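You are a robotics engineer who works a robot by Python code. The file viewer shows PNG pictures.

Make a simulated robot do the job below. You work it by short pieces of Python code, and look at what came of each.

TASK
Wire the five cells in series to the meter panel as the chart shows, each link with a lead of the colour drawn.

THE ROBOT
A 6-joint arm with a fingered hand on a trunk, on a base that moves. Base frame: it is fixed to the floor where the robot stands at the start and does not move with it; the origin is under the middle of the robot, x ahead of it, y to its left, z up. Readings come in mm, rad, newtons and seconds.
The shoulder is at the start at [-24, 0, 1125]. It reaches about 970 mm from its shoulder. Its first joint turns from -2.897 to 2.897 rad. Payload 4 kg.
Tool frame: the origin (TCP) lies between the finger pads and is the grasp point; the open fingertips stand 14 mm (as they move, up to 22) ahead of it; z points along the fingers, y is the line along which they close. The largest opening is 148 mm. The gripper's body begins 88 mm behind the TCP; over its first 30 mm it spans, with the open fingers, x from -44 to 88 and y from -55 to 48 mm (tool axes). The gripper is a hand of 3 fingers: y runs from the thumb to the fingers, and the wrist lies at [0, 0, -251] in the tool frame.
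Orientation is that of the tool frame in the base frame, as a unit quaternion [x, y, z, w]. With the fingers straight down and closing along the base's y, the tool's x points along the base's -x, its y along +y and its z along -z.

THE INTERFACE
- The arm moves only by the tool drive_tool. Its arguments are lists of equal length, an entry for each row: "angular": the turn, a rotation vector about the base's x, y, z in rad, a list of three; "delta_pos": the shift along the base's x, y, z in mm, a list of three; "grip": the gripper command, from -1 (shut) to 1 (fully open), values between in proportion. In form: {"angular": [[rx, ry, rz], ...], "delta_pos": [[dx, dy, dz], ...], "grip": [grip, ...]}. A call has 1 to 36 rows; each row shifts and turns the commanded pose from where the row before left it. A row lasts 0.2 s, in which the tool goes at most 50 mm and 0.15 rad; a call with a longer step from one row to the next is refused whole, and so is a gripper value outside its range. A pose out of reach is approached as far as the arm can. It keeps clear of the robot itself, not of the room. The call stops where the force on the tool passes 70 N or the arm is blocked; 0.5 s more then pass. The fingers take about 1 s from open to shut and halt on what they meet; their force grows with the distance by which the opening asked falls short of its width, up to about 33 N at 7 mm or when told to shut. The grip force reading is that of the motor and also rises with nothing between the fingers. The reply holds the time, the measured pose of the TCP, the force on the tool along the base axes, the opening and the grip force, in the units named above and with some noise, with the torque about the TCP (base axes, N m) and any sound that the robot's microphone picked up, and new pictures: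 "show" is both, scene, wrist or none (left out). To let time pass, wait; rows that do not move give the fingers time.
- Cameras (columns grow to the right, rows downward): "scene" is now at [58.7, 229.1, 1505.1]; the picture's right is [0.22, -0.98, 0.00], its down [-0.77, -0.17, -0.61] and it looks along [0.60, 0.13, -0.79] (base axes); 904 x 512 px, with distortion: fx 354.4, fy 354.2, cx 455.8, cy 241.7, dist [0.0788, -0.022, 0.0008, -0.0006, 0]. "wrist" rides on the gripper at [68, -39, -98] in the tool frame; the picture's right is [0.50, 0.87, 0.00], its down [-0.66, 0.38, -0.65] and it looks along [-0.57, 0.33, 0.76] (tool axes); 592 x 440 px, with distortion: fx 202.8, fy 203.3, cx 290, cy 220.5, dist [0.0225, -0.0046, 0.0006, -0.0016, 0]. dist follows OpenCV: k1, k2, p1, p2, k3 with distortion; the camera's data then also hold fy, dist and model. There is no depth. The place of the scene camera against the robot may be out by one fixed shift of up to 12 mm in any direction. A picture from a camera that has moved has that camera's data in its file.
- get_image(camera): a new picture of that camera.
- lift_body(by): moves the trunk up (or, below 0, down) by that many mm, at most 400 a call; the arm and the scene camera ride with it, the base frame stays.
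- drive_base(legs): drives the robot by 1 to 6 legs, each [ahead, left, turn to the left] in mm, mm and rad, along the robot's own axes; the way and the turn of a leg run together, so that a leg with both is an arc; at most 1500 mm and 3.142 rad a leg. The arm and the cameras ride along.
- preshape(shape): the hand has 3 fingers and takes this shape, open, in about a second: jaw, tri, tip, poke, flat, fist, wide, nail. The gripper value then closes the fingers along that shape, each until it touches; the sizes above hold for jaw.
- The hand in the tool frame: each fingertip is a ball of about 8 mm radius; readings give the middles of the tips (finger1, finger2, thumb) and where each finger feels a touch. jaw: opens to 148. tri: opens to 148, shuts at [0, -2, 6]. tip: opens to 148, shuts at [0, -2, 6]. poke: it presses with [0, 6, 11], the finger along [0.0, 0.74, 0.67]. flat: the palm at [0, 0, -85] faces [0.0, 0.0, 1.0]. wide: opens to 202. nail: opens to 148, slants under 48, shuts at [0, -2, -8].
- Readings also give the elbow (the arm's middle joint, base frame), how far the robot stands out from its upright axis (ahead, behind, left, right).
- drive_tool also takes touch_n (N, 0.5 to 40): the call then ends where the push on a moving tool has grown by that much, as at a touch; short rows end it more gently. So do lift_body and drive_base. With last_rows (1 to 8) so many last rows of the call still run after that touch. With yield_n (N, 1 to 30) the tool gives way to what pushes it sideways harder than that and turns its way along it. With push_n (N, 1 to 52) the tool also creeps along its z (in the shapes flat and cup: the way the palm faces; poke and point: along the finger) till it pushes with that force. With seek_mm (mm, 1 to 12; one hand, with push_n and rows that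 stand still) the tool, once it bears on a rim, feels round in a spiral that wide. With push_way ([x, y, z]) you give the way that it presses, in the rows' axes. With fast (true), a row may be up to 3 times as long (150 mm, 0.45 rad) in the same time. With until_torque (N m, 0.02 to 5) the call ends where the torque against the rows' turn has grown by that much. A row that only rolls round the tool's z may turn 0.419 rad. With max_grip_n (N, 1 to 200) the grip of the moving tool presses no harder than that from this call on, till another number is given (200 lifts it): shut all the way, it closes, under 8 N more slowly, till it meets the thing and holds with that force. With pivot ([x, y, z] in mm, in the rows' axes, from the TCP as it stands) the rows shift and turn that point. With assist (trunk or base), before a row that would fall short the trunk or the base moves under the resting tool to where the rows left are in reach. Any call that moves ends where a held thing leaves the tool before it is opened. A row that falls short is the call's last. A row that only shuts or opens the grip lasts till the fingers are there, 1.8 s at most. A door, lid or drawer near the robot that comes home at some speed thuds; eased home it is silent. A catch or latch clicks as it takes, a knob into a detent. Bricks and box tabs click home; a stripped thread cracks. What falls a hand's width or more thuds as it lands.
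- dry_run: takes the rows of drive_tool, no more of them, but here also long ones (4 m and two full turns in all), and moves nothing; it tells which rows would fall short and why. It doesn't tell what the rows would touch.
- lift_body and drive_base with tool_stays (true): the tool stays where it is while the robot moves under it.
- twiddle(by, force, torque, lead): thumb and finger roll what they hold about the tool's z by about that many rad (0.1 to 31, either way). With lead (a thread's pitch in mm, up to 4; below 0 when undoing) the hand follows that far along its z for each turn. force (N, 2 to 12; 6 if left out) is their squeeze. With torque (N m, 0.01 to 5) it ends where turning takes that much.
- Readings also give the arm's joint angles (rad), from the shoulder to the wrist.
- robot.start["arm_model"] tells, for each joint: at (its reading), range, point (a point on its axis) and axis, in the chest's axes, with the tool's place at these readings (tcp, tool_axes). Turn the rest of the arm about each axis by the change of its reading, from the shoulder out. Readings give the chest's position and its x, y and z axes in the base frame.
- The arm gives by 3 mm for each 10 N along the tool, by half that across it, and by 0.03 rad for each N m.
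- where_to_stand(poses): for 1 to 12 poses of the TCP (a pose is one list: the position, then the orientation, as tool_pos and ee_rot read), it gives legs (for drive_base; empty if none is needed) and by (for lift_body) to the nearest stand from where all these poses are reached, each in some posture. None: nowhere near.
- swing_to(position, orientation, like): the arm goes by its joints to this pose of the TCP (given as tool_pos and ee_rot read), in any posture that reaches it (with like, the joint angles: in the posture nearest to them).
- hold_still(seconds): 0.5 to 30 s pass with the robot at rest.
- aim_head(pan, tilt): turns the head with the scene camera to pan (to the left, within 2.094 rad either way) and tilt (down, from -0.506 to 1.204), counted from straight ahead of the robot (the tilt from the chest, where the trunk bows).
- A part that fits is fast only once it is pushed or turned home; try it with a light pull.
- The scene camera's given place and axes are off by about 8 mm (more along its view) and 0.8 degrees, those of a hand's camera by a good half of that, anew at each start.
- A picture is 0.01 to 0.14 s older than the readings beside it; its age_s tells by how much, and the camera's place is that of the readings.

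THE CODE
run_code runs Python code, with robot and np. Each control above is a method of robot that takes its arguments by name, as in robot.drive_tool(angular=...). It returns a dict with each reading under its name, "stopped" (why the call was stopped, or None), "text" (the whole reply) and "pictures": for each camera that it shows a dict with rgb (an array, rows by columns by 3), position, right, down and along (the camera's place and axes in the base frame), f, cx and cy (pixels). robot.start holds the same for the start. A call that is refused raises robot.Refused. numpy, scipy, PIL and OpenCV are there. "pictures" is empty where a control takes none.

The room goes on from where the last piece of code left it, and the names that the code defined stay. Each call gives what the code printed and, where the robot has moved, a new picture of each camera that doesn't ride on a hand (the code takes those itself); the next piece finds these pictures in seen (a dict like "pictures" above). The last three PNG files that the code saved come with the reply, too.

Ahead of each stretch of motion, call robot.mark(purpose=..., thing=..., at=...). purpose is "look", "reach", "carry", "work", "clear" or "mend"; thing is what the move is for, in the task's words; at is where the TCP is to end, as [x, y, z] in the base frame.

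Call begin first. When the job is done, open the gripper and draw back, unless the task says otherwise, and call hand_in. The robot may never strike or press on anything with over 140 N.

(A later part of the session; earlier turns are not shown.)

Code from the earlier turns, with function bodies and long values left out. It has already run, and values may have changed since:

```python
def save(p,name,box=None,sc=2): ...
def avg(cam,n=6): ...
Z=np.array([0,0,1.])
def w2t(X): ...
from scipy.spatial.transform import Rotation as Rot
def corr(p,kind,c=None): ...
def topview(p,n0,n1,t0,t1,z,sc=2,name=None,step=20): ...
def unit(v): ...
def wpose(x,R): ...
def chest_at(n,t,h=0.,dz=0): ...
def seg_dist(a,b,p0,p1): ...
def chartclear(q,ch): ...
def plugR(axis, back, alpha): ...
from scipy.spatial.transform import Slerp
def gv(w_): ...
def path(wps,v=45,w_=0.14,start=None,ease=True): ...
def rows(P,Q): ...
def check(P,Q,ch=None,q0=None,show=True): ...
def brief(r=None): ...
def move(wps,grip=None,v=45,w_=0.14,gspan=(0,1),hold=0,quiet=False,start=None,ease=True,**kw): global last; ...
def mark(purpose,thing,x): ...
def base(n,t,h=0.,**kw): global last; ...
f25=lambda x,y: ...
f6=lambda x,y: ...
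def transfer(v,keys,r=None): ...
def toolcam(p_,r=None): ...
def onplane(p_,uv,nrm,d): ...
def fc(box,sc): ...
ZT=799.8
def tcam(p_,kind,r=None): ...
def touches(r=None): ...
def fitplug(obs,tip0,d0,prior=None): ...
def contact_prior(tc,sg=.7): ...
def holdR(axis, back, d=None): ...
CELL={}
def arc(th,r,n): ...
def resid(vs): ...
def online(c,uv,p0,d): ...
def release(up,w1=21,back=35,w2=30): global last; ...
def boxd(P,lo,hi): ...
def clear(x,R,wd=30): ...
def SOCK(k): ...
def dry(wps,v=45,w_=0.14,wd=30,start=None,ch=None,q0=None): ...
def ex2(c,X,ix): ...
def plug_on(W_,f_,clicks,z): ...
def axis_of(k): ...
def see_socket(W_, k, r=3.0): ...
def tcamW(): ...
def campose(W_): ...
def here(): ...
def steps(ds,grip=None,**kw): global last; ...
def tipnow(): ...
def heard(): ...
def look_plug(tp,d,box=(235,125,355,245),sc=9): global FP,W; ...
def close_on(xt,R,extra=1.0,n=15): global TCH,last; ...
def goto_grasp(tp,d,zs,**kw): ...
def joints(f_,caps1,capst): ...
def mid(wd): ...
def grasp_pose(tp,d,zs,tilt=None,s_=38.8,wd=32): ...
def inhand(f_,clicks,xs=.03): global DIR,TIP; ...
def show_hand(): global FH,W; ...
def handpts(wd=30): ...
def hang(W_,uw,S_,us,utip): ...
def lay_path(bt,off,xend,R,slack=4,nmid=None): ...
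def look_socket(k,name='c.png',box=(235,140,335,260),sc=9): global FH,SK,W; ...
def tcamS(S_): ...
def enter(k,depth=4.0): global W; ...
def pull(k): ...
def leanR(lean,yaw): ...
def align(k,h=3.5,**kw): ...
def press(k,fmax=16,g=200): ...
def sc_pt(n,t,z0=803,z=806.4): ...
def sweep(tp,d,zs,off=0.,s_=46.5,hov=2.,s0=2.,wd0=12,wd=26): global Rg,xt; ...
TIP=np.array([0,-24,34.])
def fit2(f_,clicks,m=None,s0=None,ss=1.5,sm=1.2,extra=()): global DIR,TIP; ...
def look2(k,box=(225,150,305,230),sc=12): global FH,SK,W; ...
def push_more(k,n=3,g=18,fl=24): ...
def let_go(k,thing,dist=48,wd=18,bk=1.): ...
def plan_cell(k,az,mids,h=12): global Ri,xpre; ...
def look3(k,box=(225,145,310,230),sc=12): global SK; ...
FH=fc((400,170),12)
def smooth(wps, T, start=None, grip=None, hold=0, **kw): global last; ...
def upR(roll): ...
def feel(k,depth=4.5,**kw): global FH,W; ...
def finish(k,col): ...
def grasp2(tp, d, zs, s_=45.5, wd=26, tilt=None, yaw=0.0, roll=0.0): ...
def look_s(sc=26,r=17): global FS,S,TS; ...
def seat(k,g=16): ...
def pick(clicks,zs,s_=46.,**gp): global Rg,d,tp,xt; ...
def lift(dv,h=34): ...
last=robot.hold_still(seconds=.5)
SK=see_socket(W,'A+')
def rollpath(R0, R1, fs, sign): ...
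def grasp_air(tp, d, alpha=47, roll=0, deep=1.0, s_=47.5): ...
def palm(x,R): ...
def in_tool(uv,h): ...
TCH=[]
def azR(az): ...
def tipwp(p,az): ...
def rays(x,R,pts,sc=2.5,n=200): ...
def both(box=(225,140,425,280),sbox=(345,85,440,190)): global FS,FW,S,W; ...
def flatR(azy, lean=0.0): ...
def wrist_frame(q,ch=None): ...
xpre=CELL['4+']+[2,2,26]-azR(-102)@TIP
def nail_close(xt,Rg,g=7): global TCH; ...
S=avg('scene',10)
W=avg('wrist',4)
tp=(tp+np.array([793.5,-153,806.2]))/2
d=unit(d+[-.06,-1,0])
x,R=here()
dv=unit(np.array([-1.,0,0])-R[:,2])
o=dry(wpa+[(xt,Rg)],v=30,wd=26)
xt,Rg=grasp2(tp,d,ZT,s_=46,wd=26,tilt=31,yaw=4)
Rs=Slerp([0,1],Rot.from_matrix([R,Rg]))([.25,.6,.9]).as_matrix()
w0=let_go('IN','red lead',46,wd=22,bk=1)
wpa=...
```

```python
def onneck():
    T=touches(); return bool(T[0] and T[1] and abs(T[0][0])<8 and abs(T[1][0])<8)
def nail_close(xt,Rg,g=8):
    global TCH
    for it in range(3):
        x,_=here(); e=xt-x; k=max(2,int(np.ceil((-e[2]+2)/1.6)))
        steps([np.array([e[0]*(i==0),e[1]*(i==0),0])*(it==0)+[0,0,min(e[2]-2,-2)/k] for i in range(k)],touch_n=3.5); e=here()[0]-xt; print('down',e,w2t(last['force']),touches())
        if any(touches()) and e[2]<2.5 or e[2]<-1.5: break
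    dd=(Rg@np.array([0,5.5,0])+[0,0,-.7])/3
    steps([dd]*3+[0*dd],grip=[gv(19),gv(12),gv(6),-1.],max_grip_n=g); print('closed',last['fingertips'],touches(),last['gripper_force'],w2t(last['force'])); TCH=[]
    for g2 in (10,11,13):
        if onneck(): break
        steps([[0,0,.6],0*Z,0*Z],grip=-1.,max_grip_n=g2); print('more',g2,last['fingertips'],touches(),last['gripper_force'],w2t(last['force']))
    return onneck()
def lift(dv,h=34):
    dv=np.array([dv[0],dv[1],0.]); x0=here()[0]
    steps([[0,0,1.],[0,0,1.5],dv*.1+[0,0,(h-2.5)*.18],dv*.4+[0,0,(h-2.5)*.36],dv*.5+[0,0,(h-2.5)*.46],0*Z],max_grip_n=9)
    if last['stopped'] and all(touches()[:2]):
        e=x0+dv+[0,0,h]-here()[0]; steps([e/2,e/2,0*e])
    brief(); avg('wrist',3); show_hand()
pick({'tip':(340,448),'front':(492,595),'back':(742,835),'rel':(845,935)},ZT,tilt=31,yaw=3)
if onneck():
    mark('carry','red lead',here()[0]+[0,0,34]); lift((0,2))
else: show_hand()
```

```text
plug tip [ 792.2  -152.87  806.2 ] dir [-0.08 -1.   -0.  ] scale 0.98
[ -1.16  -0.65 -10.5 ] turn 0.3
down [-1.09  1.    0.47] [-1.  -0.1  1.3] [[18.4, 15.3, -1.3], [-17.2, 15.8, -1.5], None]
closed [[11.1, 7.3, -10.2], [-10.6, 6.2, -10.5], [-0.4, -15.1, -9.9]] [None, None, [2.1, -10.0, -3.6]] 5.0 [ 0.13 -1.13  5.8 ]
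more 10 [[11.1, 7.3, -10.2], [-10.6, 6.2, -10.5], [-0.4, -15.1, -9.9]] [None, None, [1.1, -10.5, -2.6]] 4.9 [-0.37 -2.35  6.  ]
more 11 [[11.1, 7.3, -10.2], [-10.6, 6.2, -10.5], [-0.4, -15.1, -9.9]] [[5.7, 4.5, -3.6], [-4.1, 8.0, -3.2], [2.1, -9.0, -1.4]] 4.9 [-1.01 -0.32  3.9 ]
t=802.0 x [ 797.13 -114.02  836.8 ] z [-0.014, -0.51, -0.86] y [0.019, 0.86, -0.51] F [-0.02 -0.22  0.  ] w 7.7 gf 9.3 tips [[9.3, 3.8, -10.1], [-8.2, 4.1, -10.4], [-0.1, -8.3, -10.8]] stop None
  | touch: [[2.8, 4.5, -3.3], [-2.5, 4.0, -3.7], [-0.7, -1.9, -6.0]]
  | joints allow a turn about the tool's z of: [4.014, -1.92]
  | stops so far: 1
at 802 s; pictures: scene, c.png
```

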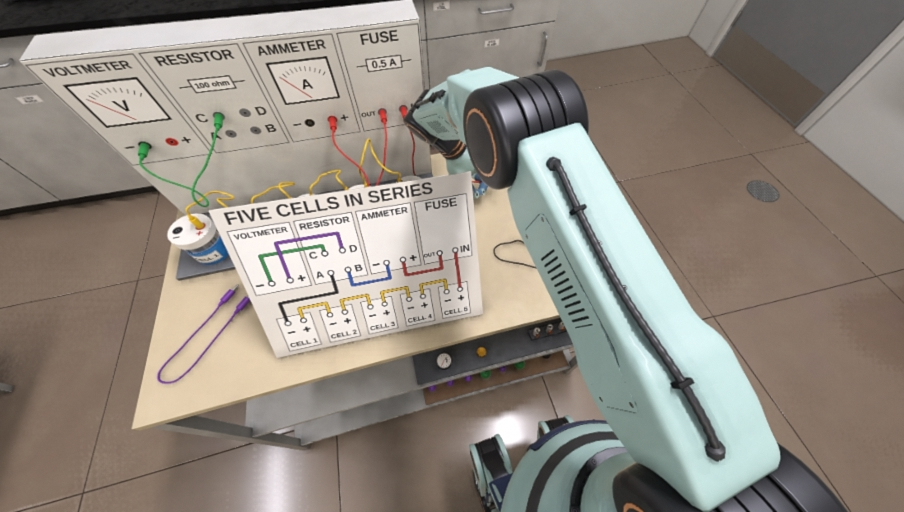

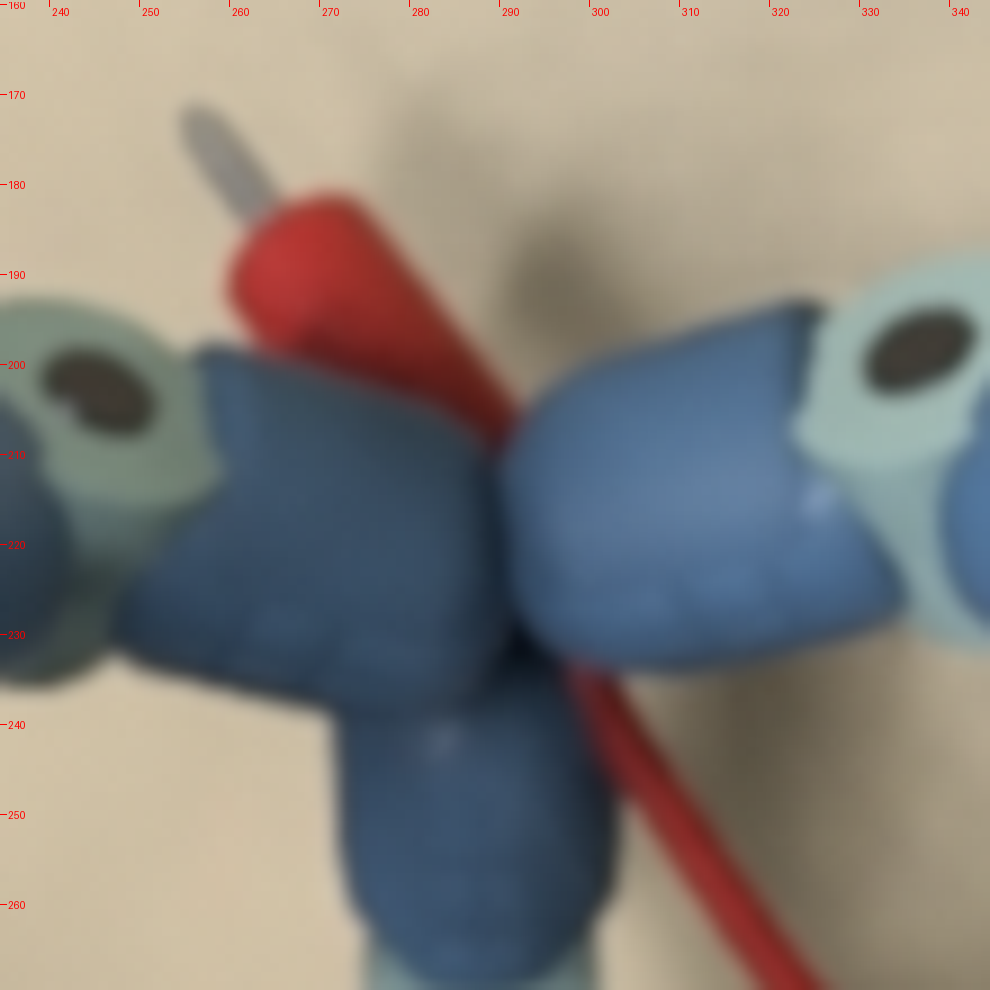

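```python
fit2(FH,{'tip':(190,110),'front':(292,248)},s0=47.5,ss=.8)
for az in (-80,-90,-100,-115):
    Ri=azR(az); xs=CELL['5+']-[0,0,15.5]-Ri@TIP; print(az,xs,clear(xs,Ri,5),clear(xs,Ri,22))
wp=plan_cell('5+',-100,[((792,-112,890),.25),((782,-75,955),.65),((775,0,975),.95)],h=9)
```

```text
tip [ -0.46 -26.6   32.69] dir [-0.007, -0.645, 0.764] alpha 40.2 res [-0.2  0.1  0.4 -0.1  0.  -0.2 -0.2 -0.1  0.1] sd [0.71 0.37 1.09]
s 47.6
-80 [773.75  49.73 926.65] {'panel': (56, 9), 'chart': (80, 15), 'table': (110, 11), 'lids': (17, 11), 'plugs': (27, 5)} {'panel': (55, 7), 'chart': (80, 15), 'table': (105, 11), 'lids': (13, 10), 'plugs': (26, 5)}
-90 [773.62  49.75 926.65] {'panel': (61, 7), 'chart': (60, 15), 'table': (110, 11), 'lids': (17, 11), 'plugs': (29, 0)} {'panel': (55, 7), 'chart': (60, 15), 'table': (105, 11), 'lids': (13, 10), 'plugs': (28, 0)}
-100 [773.49  49.8  926.65] {'panel': (63, 7), 'chart': (41, 15), 'table': (110, 11), 'lids': (17, 11), 'plugs': (27, 0)} {'panel': (58, 7), 'chart': (41, 15), 'table': (105, 11), 'lids': (13, 10), 'plugs': (26, 0)}
-115 [773.32  49.9  926.65] {'panel': (69, 7), 'chart': (21, 15), 'table': (110, 11), 'lids': (16, 11), 'plugs': (25, 0)} {'panel': (63, 7), 'chart': (21, 15), 'table': (105, 11), 'lids': (13, 10), 'plugs': (21, 0)}
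rows 13 ikerr 0.0 maxdq 0.16 chart fore/hand 83 97 q min [-0.16, 0.68, 1.11, -0.63, 0.95, -2.02] max [0.1, 1.03, 1.47, 0.91, 1.08, -1.03] end [0.03, 0.72, 1.47, 0.91, 0.95, -2.02]
{'panel': (43, 20, 0), 'chart': (23, 15, 12), 'table': (33, 5, 0), 'lids': (37, 11, 13), 'plugs': (25, 20, 0)}
every row is in reach
tip z [822. 830. 848. 864. 879. 894. 908. 917. 925. 931. 933. 931. 920. 909.] seated {'panel': (63, 7), 'chart': (41, 15), 'table': (109, 11), 'lids': (15, 11), 'plugs': (26, 0)}
at 802 s; pictures: scene
```

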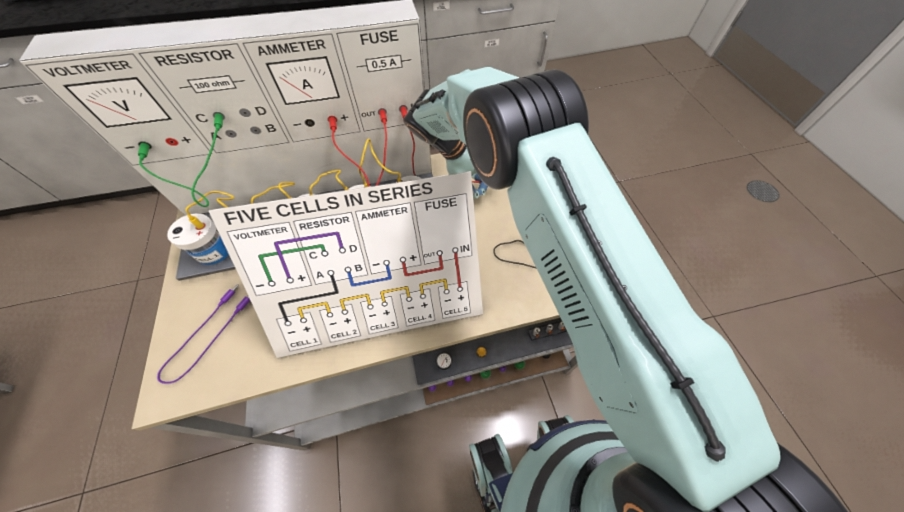

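```python
wp=plan_cell('5+',-90,[((792,-112,890),.25),((782,-75,955),.65),((774,0,975),.95)],h=9)
mark('carry','red lead',xpre); move(wp,v=22,start=here(),hold=1)
look3('5+'); save(W,'w.png',None,2); S=avg('scene',6); save(S,'s.png',(330,70,500,220),7)
```

```text
rows 12 ikerr 0.0 maxdq 0.18 chart fore/hand 83 111 q min [-0.16, 0.73, 1.11, -0.63, 0.98, -2.06] max [0.1, 1.03, 1.33, 0.81, 1.15, -1.03] end [0.04, 0.78, 1.33, 0.81, 1.1, -2.06]
{'panel': (43, 20, 0), 'chart': (43, 15, 11), 'table': (33, 5, 0), 'lids': (37, 11, 12), 'plugs': (21, 7, 11)}
every row is in reach
tip z [822. 830. 850. 867. 884. 900. 913. 922. 929. 933. 931. 921. 909.] seated {'panel': (61, 7), 'chart': (60, 15), 'table': (109, 11), 'lids': (15, 11), 'plugs': (27, 0)}
t=805.2 x [774.62  51.7  951.4 ] z [0.001, 0.643, -0.766] y [0.015, 0.766, 0.643] F [-0.09 -0.53 -0.9 ] w 4.8 gf 9.5 tips [[10.2, 4.0, -9.0], [-9.0, 3.7, -8.6], [-0.3, -6.7, -10.9]] stop None
  | touch: [[3.4, 4.4, -4.1], [-2.8, 3.2, -4.8], [-0.3, -1.1, -5.9]]
  | joints allow a turn about the tool's z of: [5.061, -0.873]
  | stops so far: 1
socket [773.4  52.3 900. ] off [-0.4  1.8  0. ] [[3.4, 4.4, -4.1], [-2.8, 3.2, -4.8], [-0.3, -1.1, -5.9]]
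pred [[372.0, 327.0], [513.0, 510.0], [782.0, 860.0], [895.0, 1008.0]] sock [[291.0, 230.0]] tip-SK [-0.28  0.18  9.11]
at 805 s; pictures: scene, c.png, w.png, s.png
```

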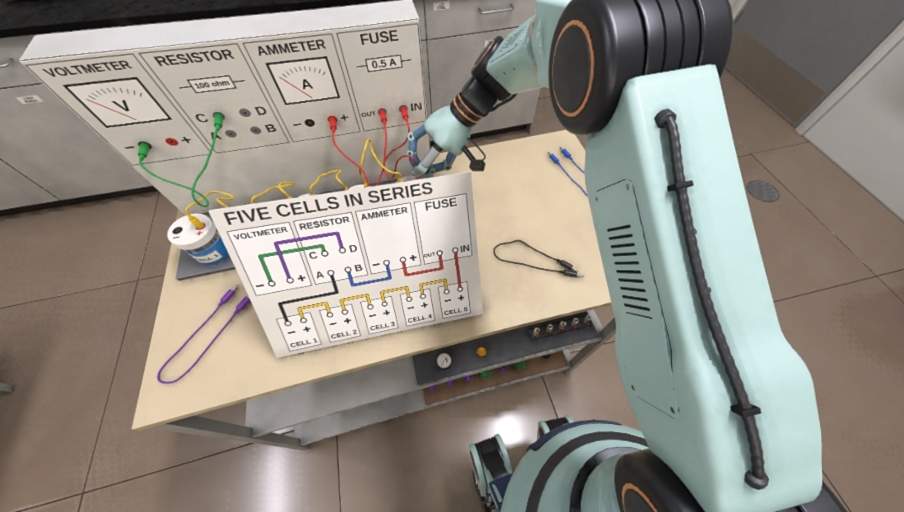

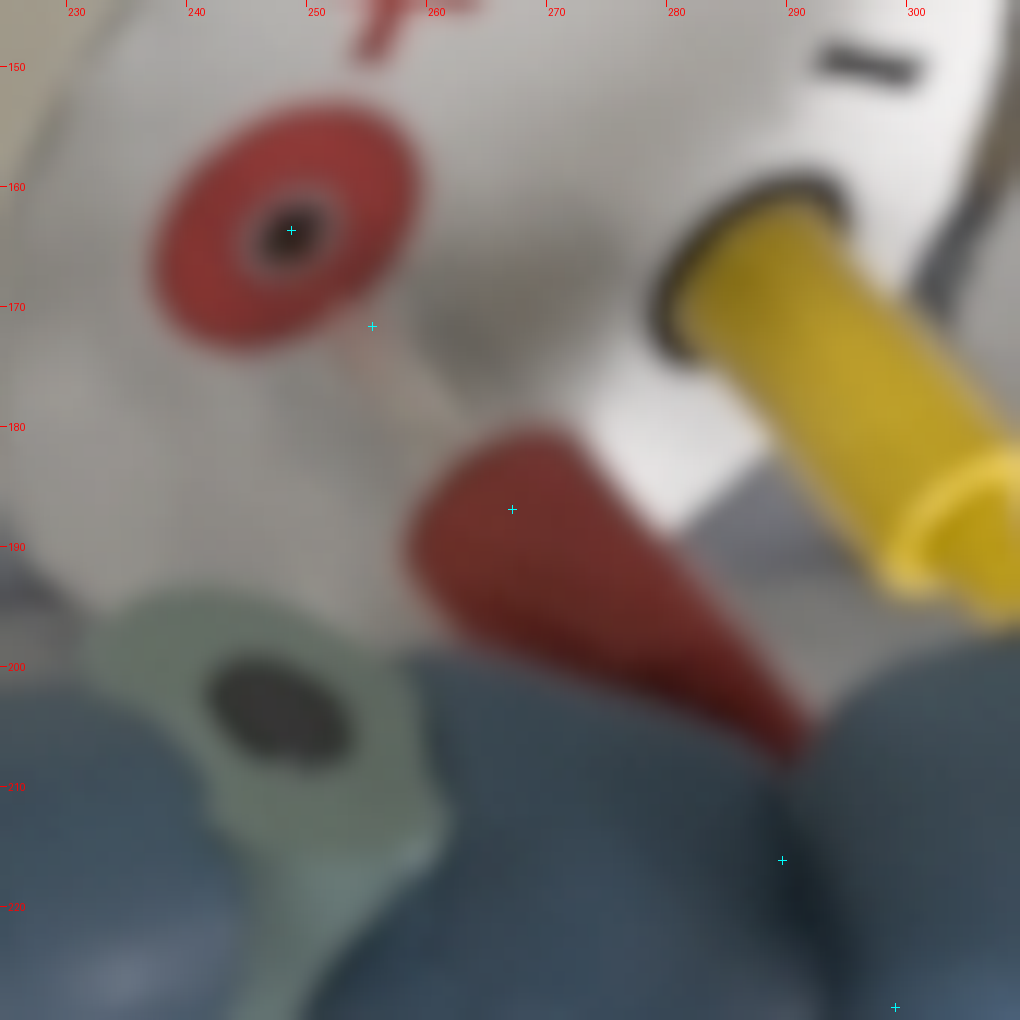

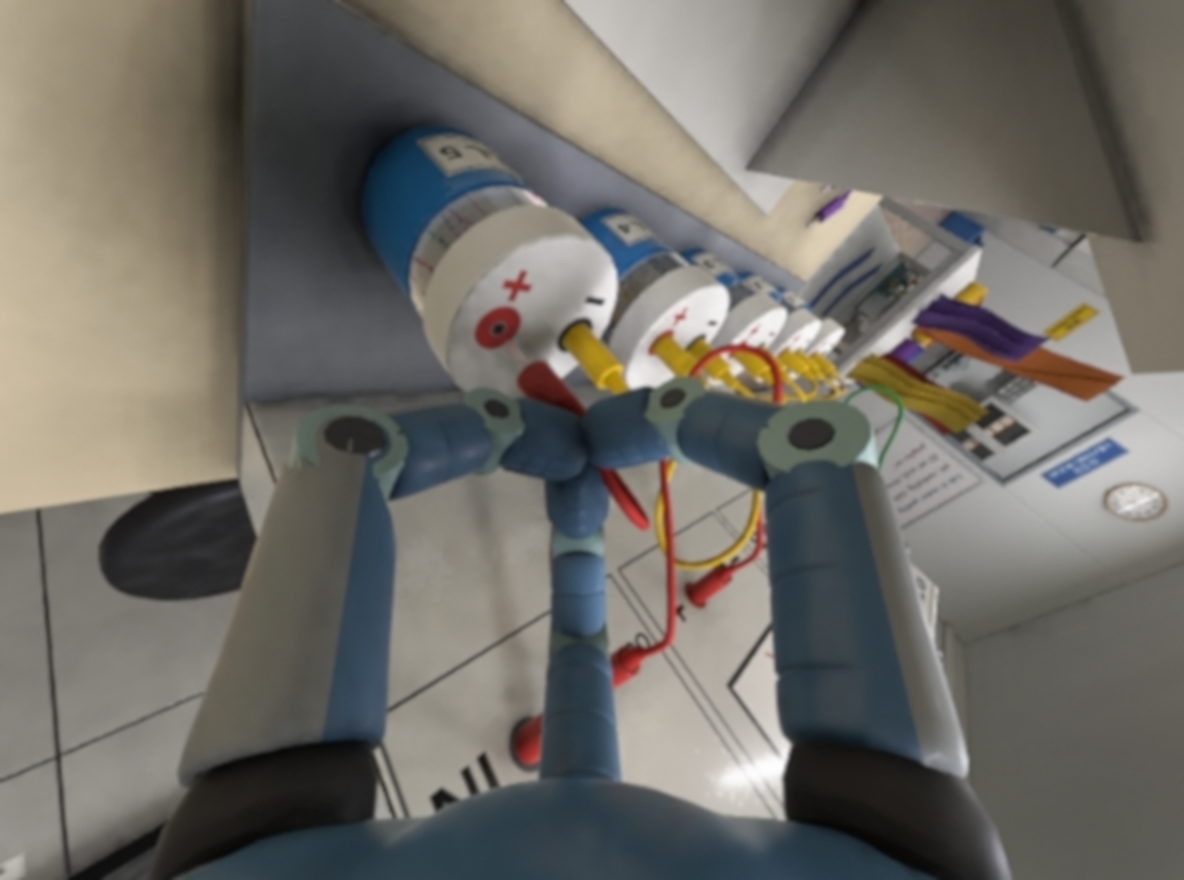

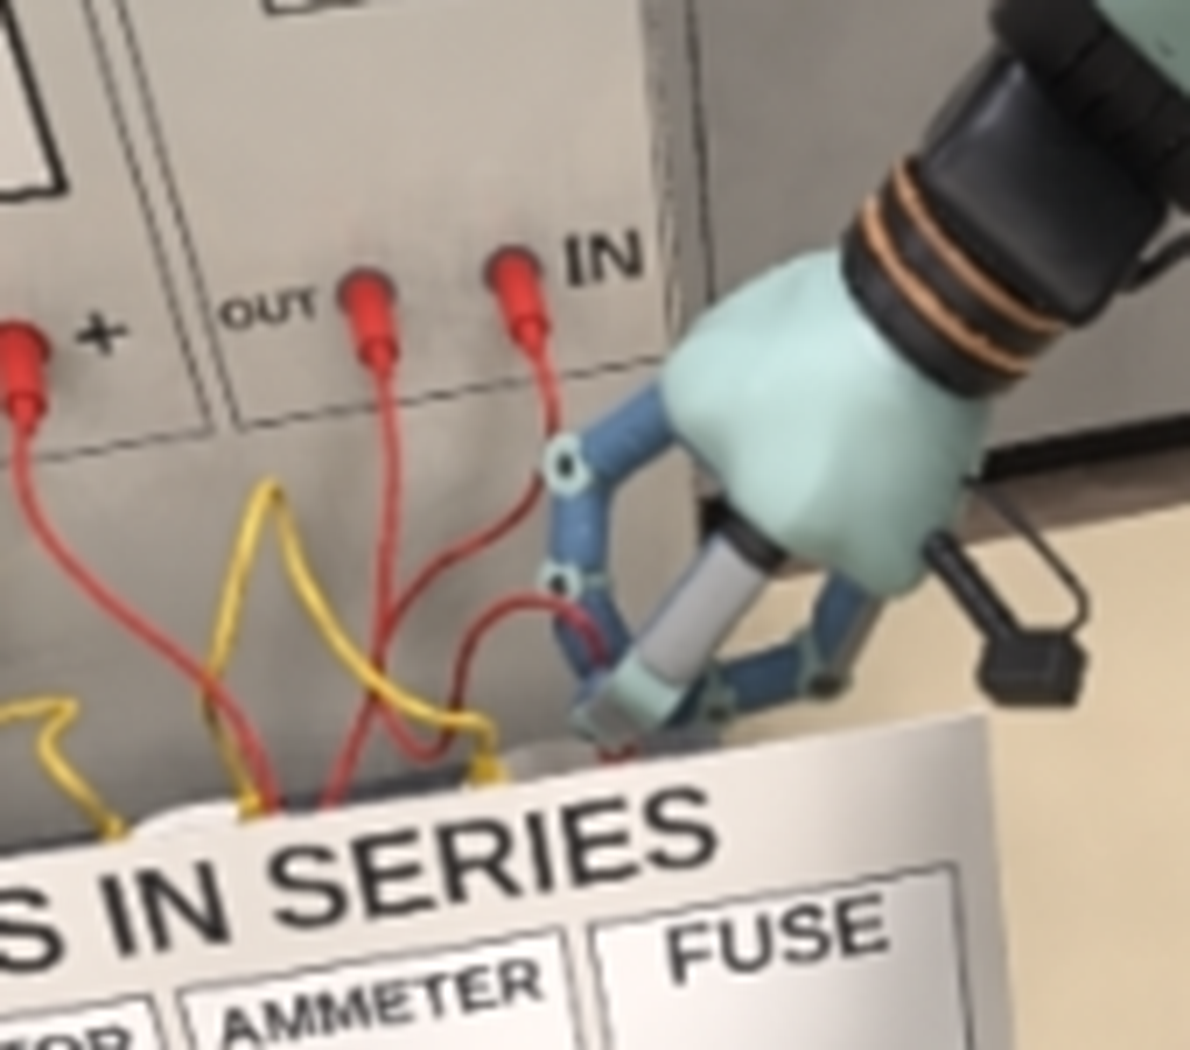

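```python
fit2(FH,{'tip':(350,320),'front':(497,503)},s0=47.5,ss=.8)
mark('work','red lead',SK-[0,0,15.5]-here()[1]@TIP); feel('5+')
```

```text
tip [  0.27 -28.06  30.95] dir [-0.001, -0.668, 0.744] alpha 41.9 res [-0.  -0.1  0.1  0.3 -0.   0.1 -0.  -0.   0.2] sd [0.72 0.36 1.12]
s 47.6
lat [1.03 2.05 0.  ] h 9.5
tip-socket [-0.32 -0.09 -3.8 ] F [-0.07  0.86  1.  ] None [[2.5, 4.3, -3.5], [-2.7, 2.7, -4.1], [0.2, -1.2, -6.5]]
at 808 s; pictures: scene, c.png
```

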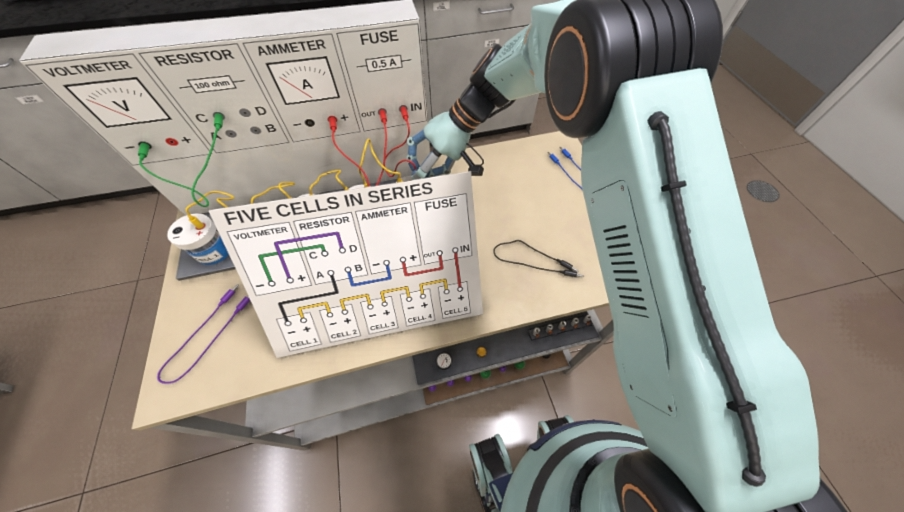

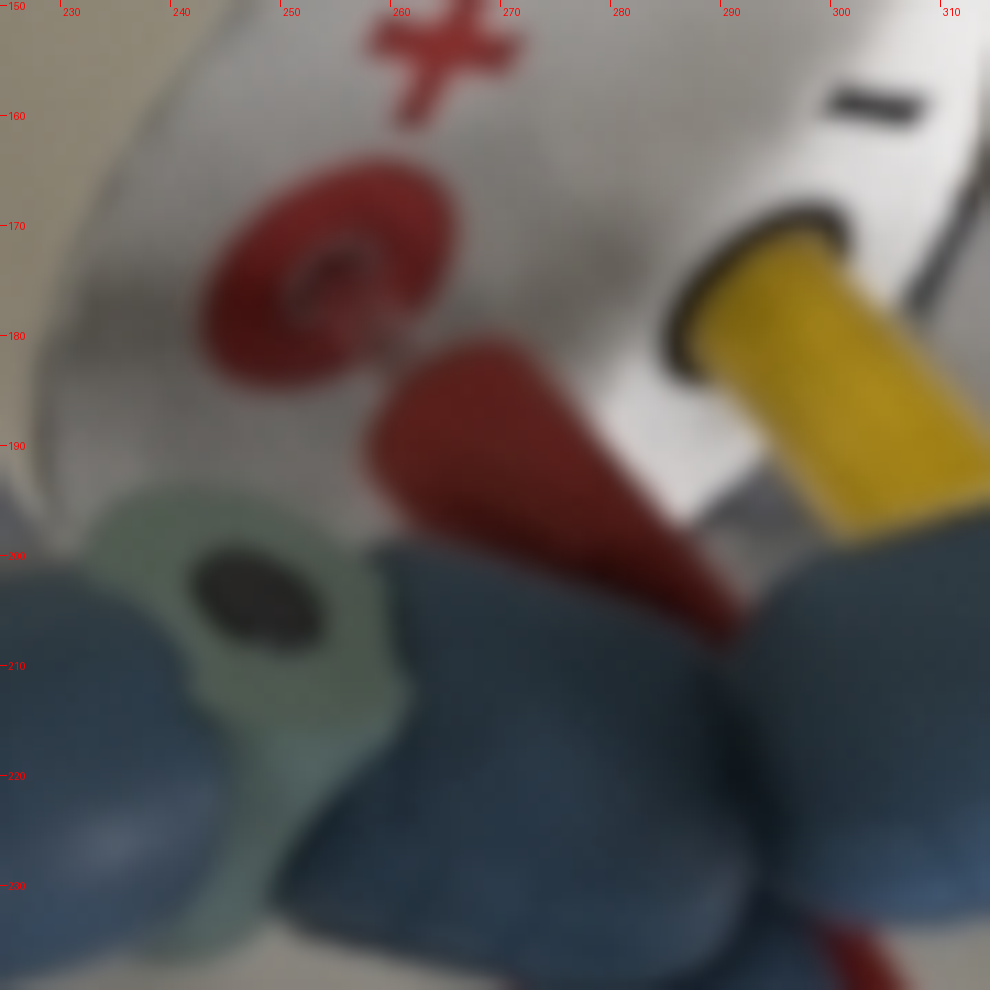

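```python
finish('5+','red'); S=avg('scene',10); save(S,'s.png',(330,70,500,220),7); topview(corr(S,'s'),660,960,-430,-200,806,4,'t.png')
```

```text
depth 10.4 F [ 0.37 -1.51 14.5 ] None [] [[4.1, 3.7, -3.8], [-3.1, 3.9, -3.5], [-0.4, 0.5, -5.0]]
depth 14.2 F [-1.07 -2.74 11.1 ] [] [[3.9, 4.4, -3.3], [-3.4, 3.8, -3.7], [-0.3, -0.7, -6.0]]
depth 16.0 F [-1.05 -1.35 13.8 ] ['heard: snap'] [[2.8, 3.3, -3.3], [-3.0, 3.9, -4.3], None]
snap True
pull 2.1 N, moved 0.9 []
True
at 813 s; pictures: scene, w.png, s.png, t.png
```

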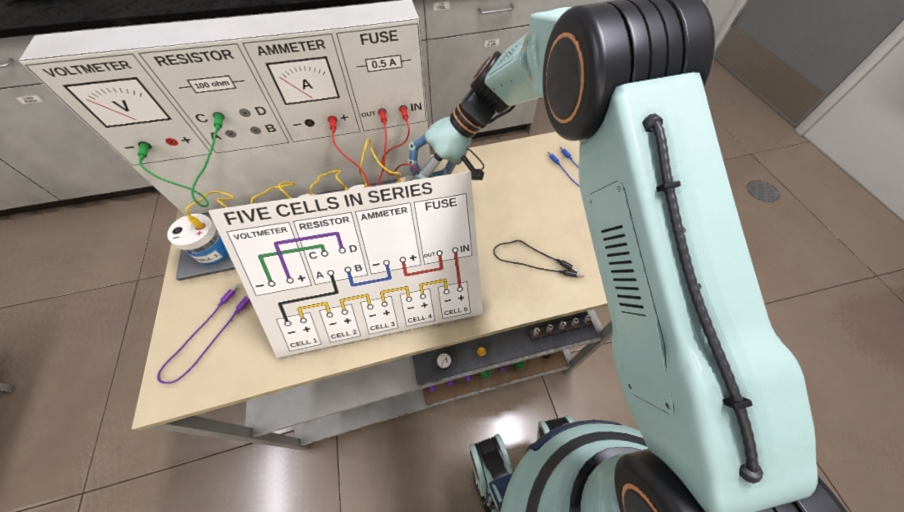

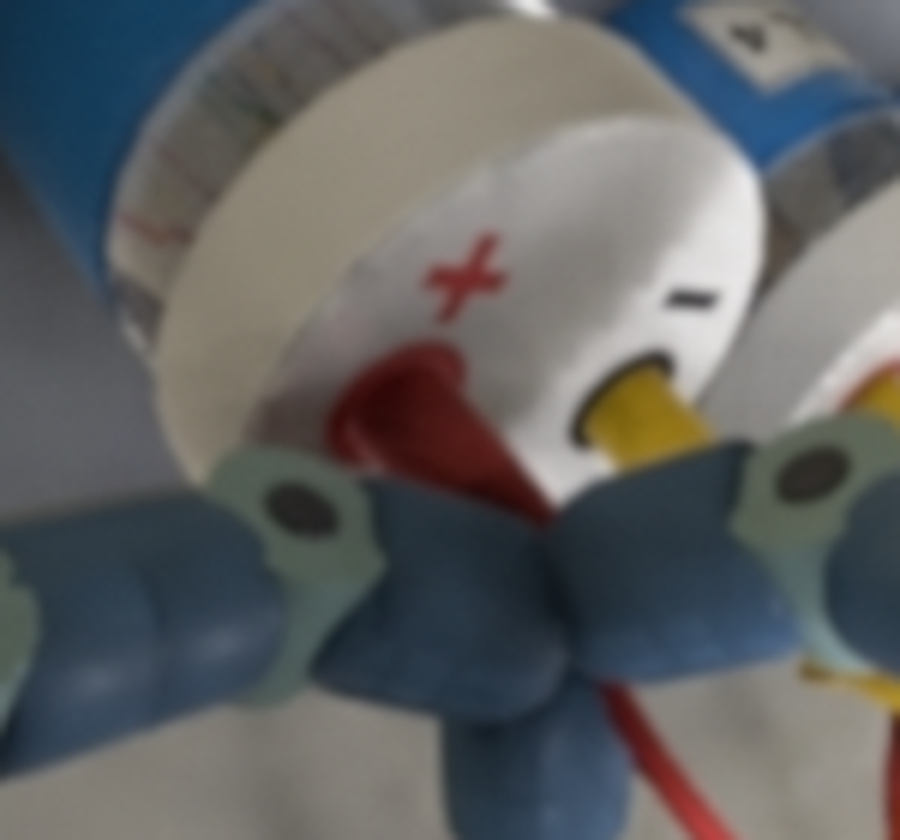

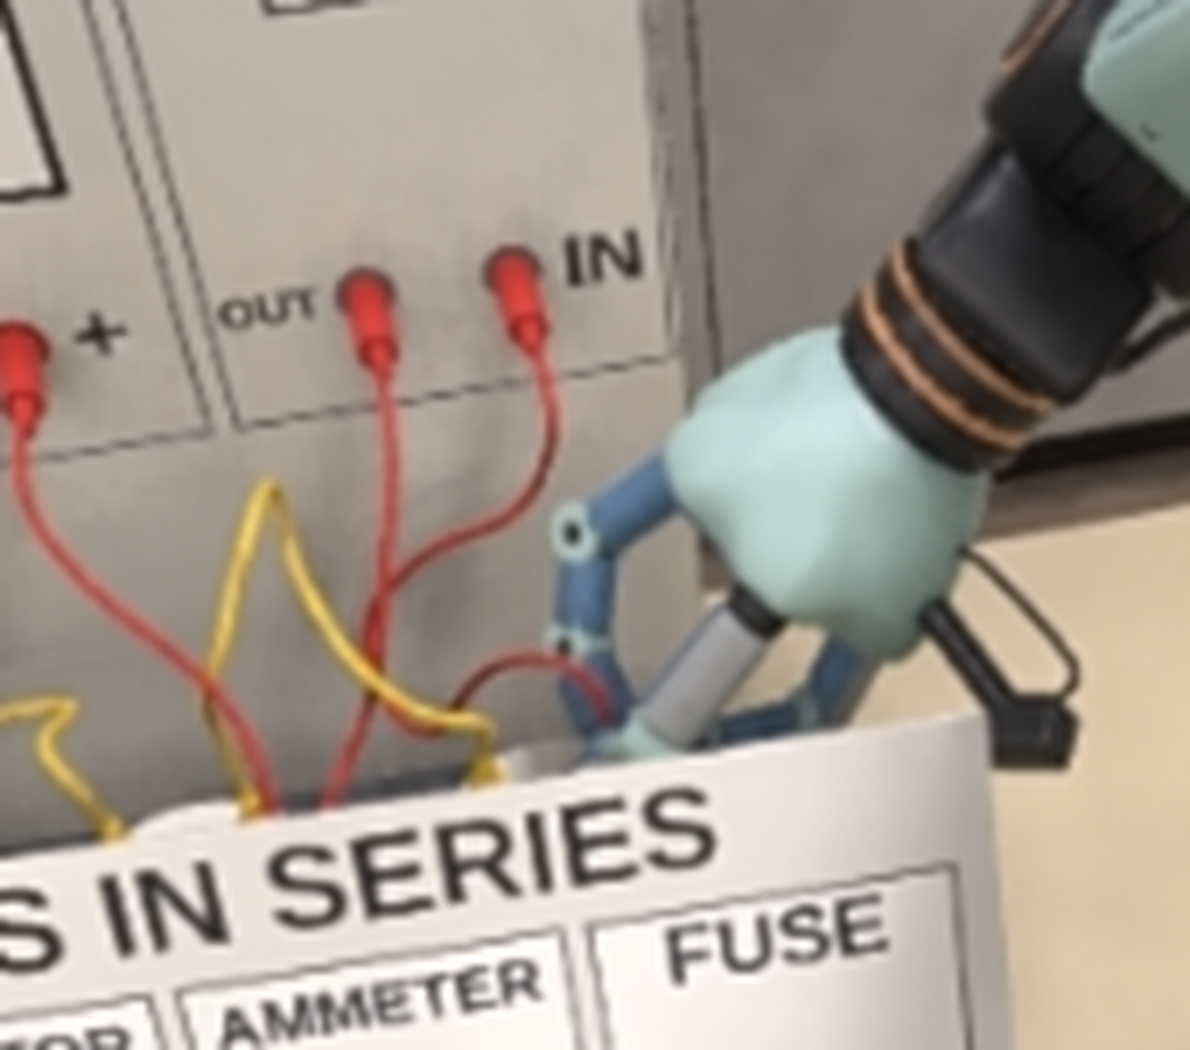

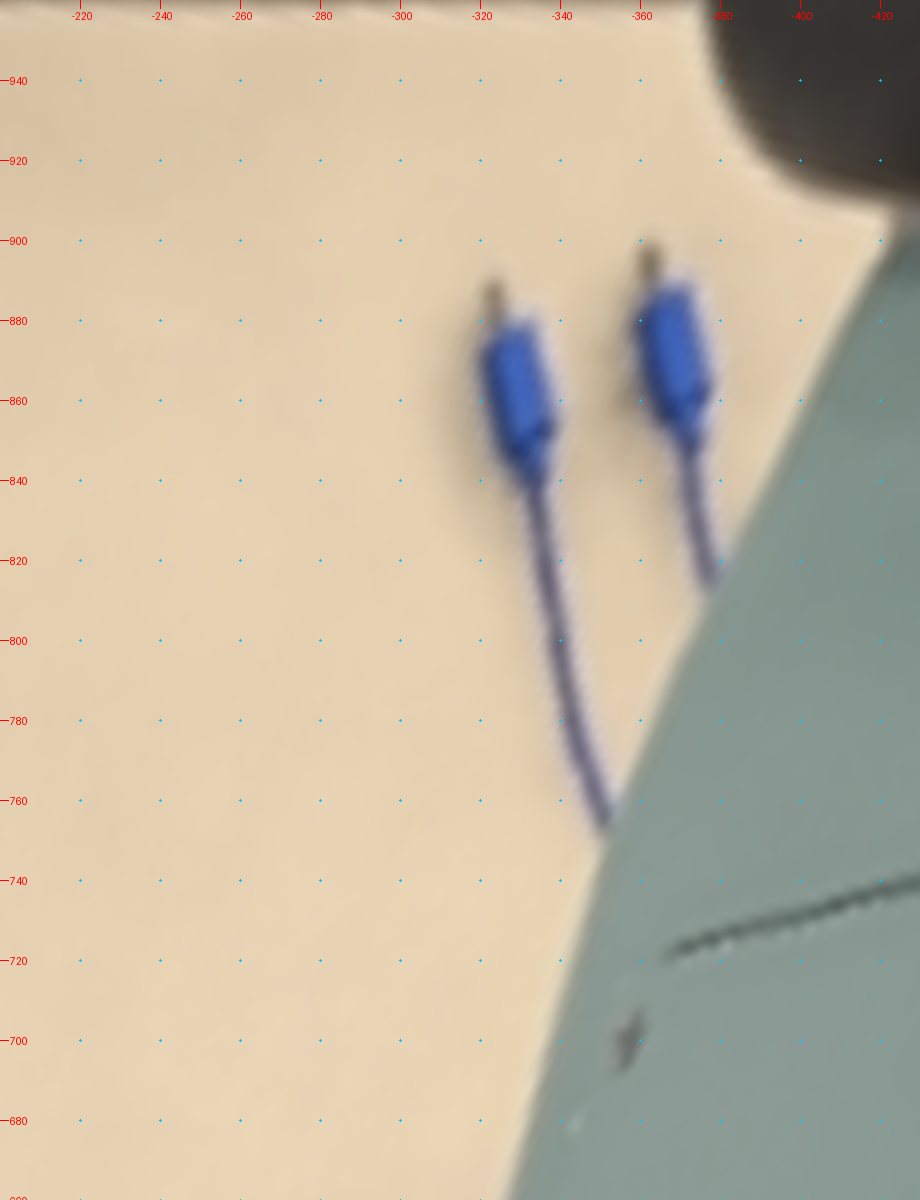

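```python
x,R=here(); d=unit(np.array([52,9.8,0])); tp=np.array([890.,-323.3,806.2]); xt,Rg=grasp2(tp,d,ZT,s_=46,wd=22,tilt=31); print(xt)
dv=unit(Z*.6-R[:,2])
for sg in (1,-1):
    Rs=rollpath(R,Rg,[.15,.5,.85],sg)
    wpa=[(x+dv*18,R),(x+dv*48,R),(np.array([790,-80,985.]),Rs[0]),(np.array([810,-210,950.]),Rs[1]),(np.array([826,-315,880.]),Rs[2]),(xt+[0,0,30],Rg),(xt+[0,0,10],Rg)]
    o=dry(wpa+[(xt,Rg)],v=40,wd=26); print(np.round(o[::3,[0,1,2,4,5,6,7,8,9]],2))
for k,ro in (('V+',-35),('V+',-20),('B',-35),('B',-20),('A-',-35),('A',-35),('D',-35)):
    Ri=upR(ro); xin=SOCK(k)+[15.5,0,0]-Ri@TIP; print(k,ro,xin,clear(xin,Ri,5),clear(xin,Ri,22)['plugs'])
```

```text
[ 857.1  -329.5   805.91]
roll 247 tilt 44
rows 35 ikerr 0.0 maxdq 0.15 chart fore/hand 148 113 q min [0.03, 0.74, 1.18, 0.68, 0.47, -2.07] max [0.46, 1.05, 1.32, 0.86, 1.18, 1.85] end [0.43, 1.05, 1.18, 0.86, 0.47, 1.82]
{'panel': (50, 7, 3), 'chart': (51, 15, 2), 'table': (0, 0, 35), 'lids': (14, 10, 0), 'plugs': (4, 10, 0)}
every row is in reach
[[  0.     0.01 148.     0.03   0.83   1.31   0.82   1.08  -2.07]
 [  0.     0.12 202.     0.11   0.74   1.32   0.78   1.15  -1.89]
 [  0.     0.13 252.     0.21   0.75   1.26   0.72   1.18  -1.52]
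 [  0.     0.11 278.     0.28   0.75   1.26   0.74   1.15  -1.17]
 [  0.     0.12 294.     0.33   0.75   1.28   0.75   1.08  -0.82]
 [  0.     0.13 302.     0.35   0.76   1.29   0.72   1.01  -0.44]
 [  0.     0.13 309.     0.37   0.78   1.27   0.68   0.96  -0.02]
 [  0.     0.1  322.     0.42   0.8    1.29   0.75   0.88   0.28]
 [  0.     0.11 329.     0.45   0.83   1.31   0.79   0.79   0.61]
 [  0.     0.13 329.     0.46   0.86   1.3    0.79   0.7    0.99]
 [  0.     0.12 321.     0.46   0.9    1.28   0.79   0.61   1.39]
 [  0.     0.13 306.     0.44   0.98   1.21   0.8    0.52   1.8 ]]
roll -113 tilt 44
rows 19 ikerr 82.1 maxdq 2.07 chart fore/hand 148 113 q min [0.03, 0.74, 1.14, -2.37, -0.55, -3.0] max [0.44, 1.05, 1.54, 0.82, 1.18, -1.15] end [0.43, 1.05, 1.18, -2.28, -0.47, -1.32]
{'panel': (52, 7, 0), 'chart': (55, 15, 1), 'table': (0, 0, 19), 'lids': (14, 10, 0), 'plugs': (4, 10, 0)}
would fall short: row 10, 11, 12, 13, 14, 15, 16, 17, 18 (row 10: joint 6 at its end (1 is at the shoulder); short by 24.0 mm and 0.14 rad; another posture of the arm reaches the last pose; with assist the robot looks for a place from which the rows are in reach)
[[  0.     0.01 148.     0.03   0.83   1.31   0.82   1.08  -2.07]
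 [  0.     0.11 215.     0.13   0.74   1.3    0.75   1.16  -2.18]
 [  0.     0.14 277.     0.26   0.76   1.23   0.67   1.16  -2.56]
 [  1.66   0.15 300.     0.34   0.77   1.24   0.64   1.03  -3.  ]
 [ 53.25   0.12 291.     0.32   0.83   1.15   0.32   0.9   -3.  ]
 [ 82.05   0.25 235.     0.28   0.78   1.47  -0.12   0.29  -3.  ]
 [  0.     0.15 298.     0.43   1.02   1.2   -2.31  -0.48  -1.29]]
V+ -35 [ 863.66  486.57 1014.71] {'panel': (9, 11), 'chart': (45, 20), 'table': (187, 2), 'lids': (89, 2), 'plugs': (15, 6)} (13, 6)
V+ -20 [ 863.66  486.57 1014.61] {'panel': (9, 11), 'chart': (74, 20), 'table': (196, 1), 'lids': (99, 2), 'plugs': (11, 6)} (8, 6)
B -35 [ 863.09  341.5  1014.67] {'panel': (9, 11), 'chart': (45, 20), 'table': (187, 2), 'lids': (87, 2), 'plugs': (21, 6)} (18, 6)
B -20 [ 863.09  341.49 1014.58] {'panel': (9, 11), 'chart': (58, 19), 'table': (196, 1), 'lids': (98, 2), 'plugs': (24, 6)} (23, 6)
A- -35 [ 862.63  240.49 1014.85] {'panel': (10, 11), 'chart': (45, 20), 'table': (187, 2), 'lids': (87, 2), 'plugs': (16, 1)} (19, 0)
A -35 [ 863.17  385.56 1014.63] {'panel': (9, 11), 'chart': (45, 20), 'table': (187, 2), 'lids': (90, 2), 'plugs': (7, 11)} (8, 11)
D -35 [ 863.06  341.45 1054.63] {'panel': (9, 11), 'chart': (78, 19), 'table': (227, 2), 'lids': (127, 2), 'plugs': (16, 6)} (13, 6)
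at 813 s; pictures: scene
```

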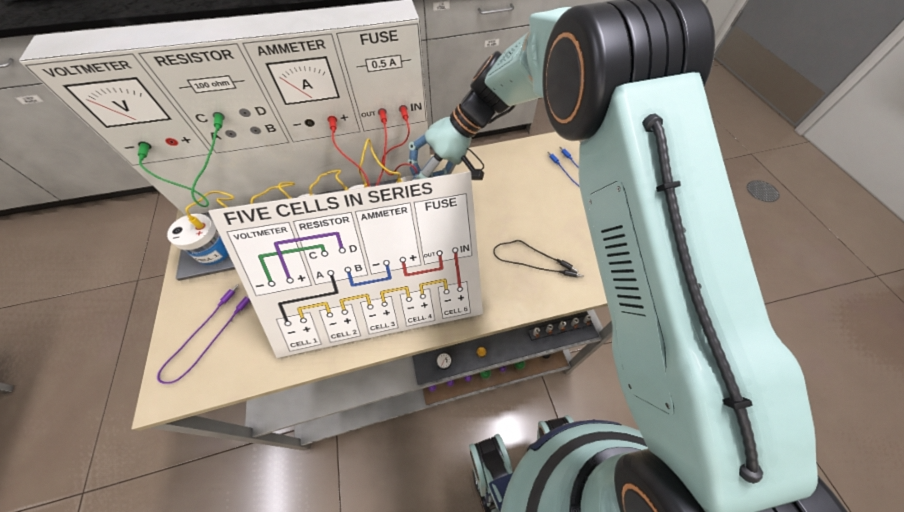

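```python
Rs=rollpath(R,Rg,[.15,.5,.85],1)
w0=let_go('5+','red lead',48,wd=22,bk=1.6)
move(w0,v=16,quiet=True); print(touches(),last['stopped'],w2t(last['force']))
assert not any(touches())
mark('reach','blue lead',xt)
wpa=[(np.array([785,-80,990.]),Rs[0]),(np.array([810,-210,950.]),Rs[1]),(np.array([835,-315,880.]),Rs[2]),(xt+[-3,1,30],Rg),(xt+[0,1,18],Rg)]
move(wpa,v=40,hold=1)
look_plug(tp,d,(215,115,375,275),7); topview(corr(W,'w'),780,920,-410,-280,805,7,'t.png',10)
```

```text
roll 247 tilt 44
[None, None, None] None [0.36 0.6  0.1 ]
t=823.2 x [ 855.26 -329.98  826.  ] z [0.5, 0.092, -0.861] y [-0.845, -0.165, -0.508] F [0.41 0.1  0.4 ] w 21.4 gf 0.0 tips [[16.2, 9.9, -7.6], [-15.7, 9.8, -8.2], [0.4, -18.9, -7.7]] stop None
  | joints allow a turn about the tool's z of: [1.047, -4.887]
  | stops so far: 1
pred {'tip': [340.0, 420.0], 'front': [454.0, 520.0], 'back': [656.0, 695.0], 'rel': [735.0, 763.0]}
at 823 s; pictures: scene, c.png, t.png
```

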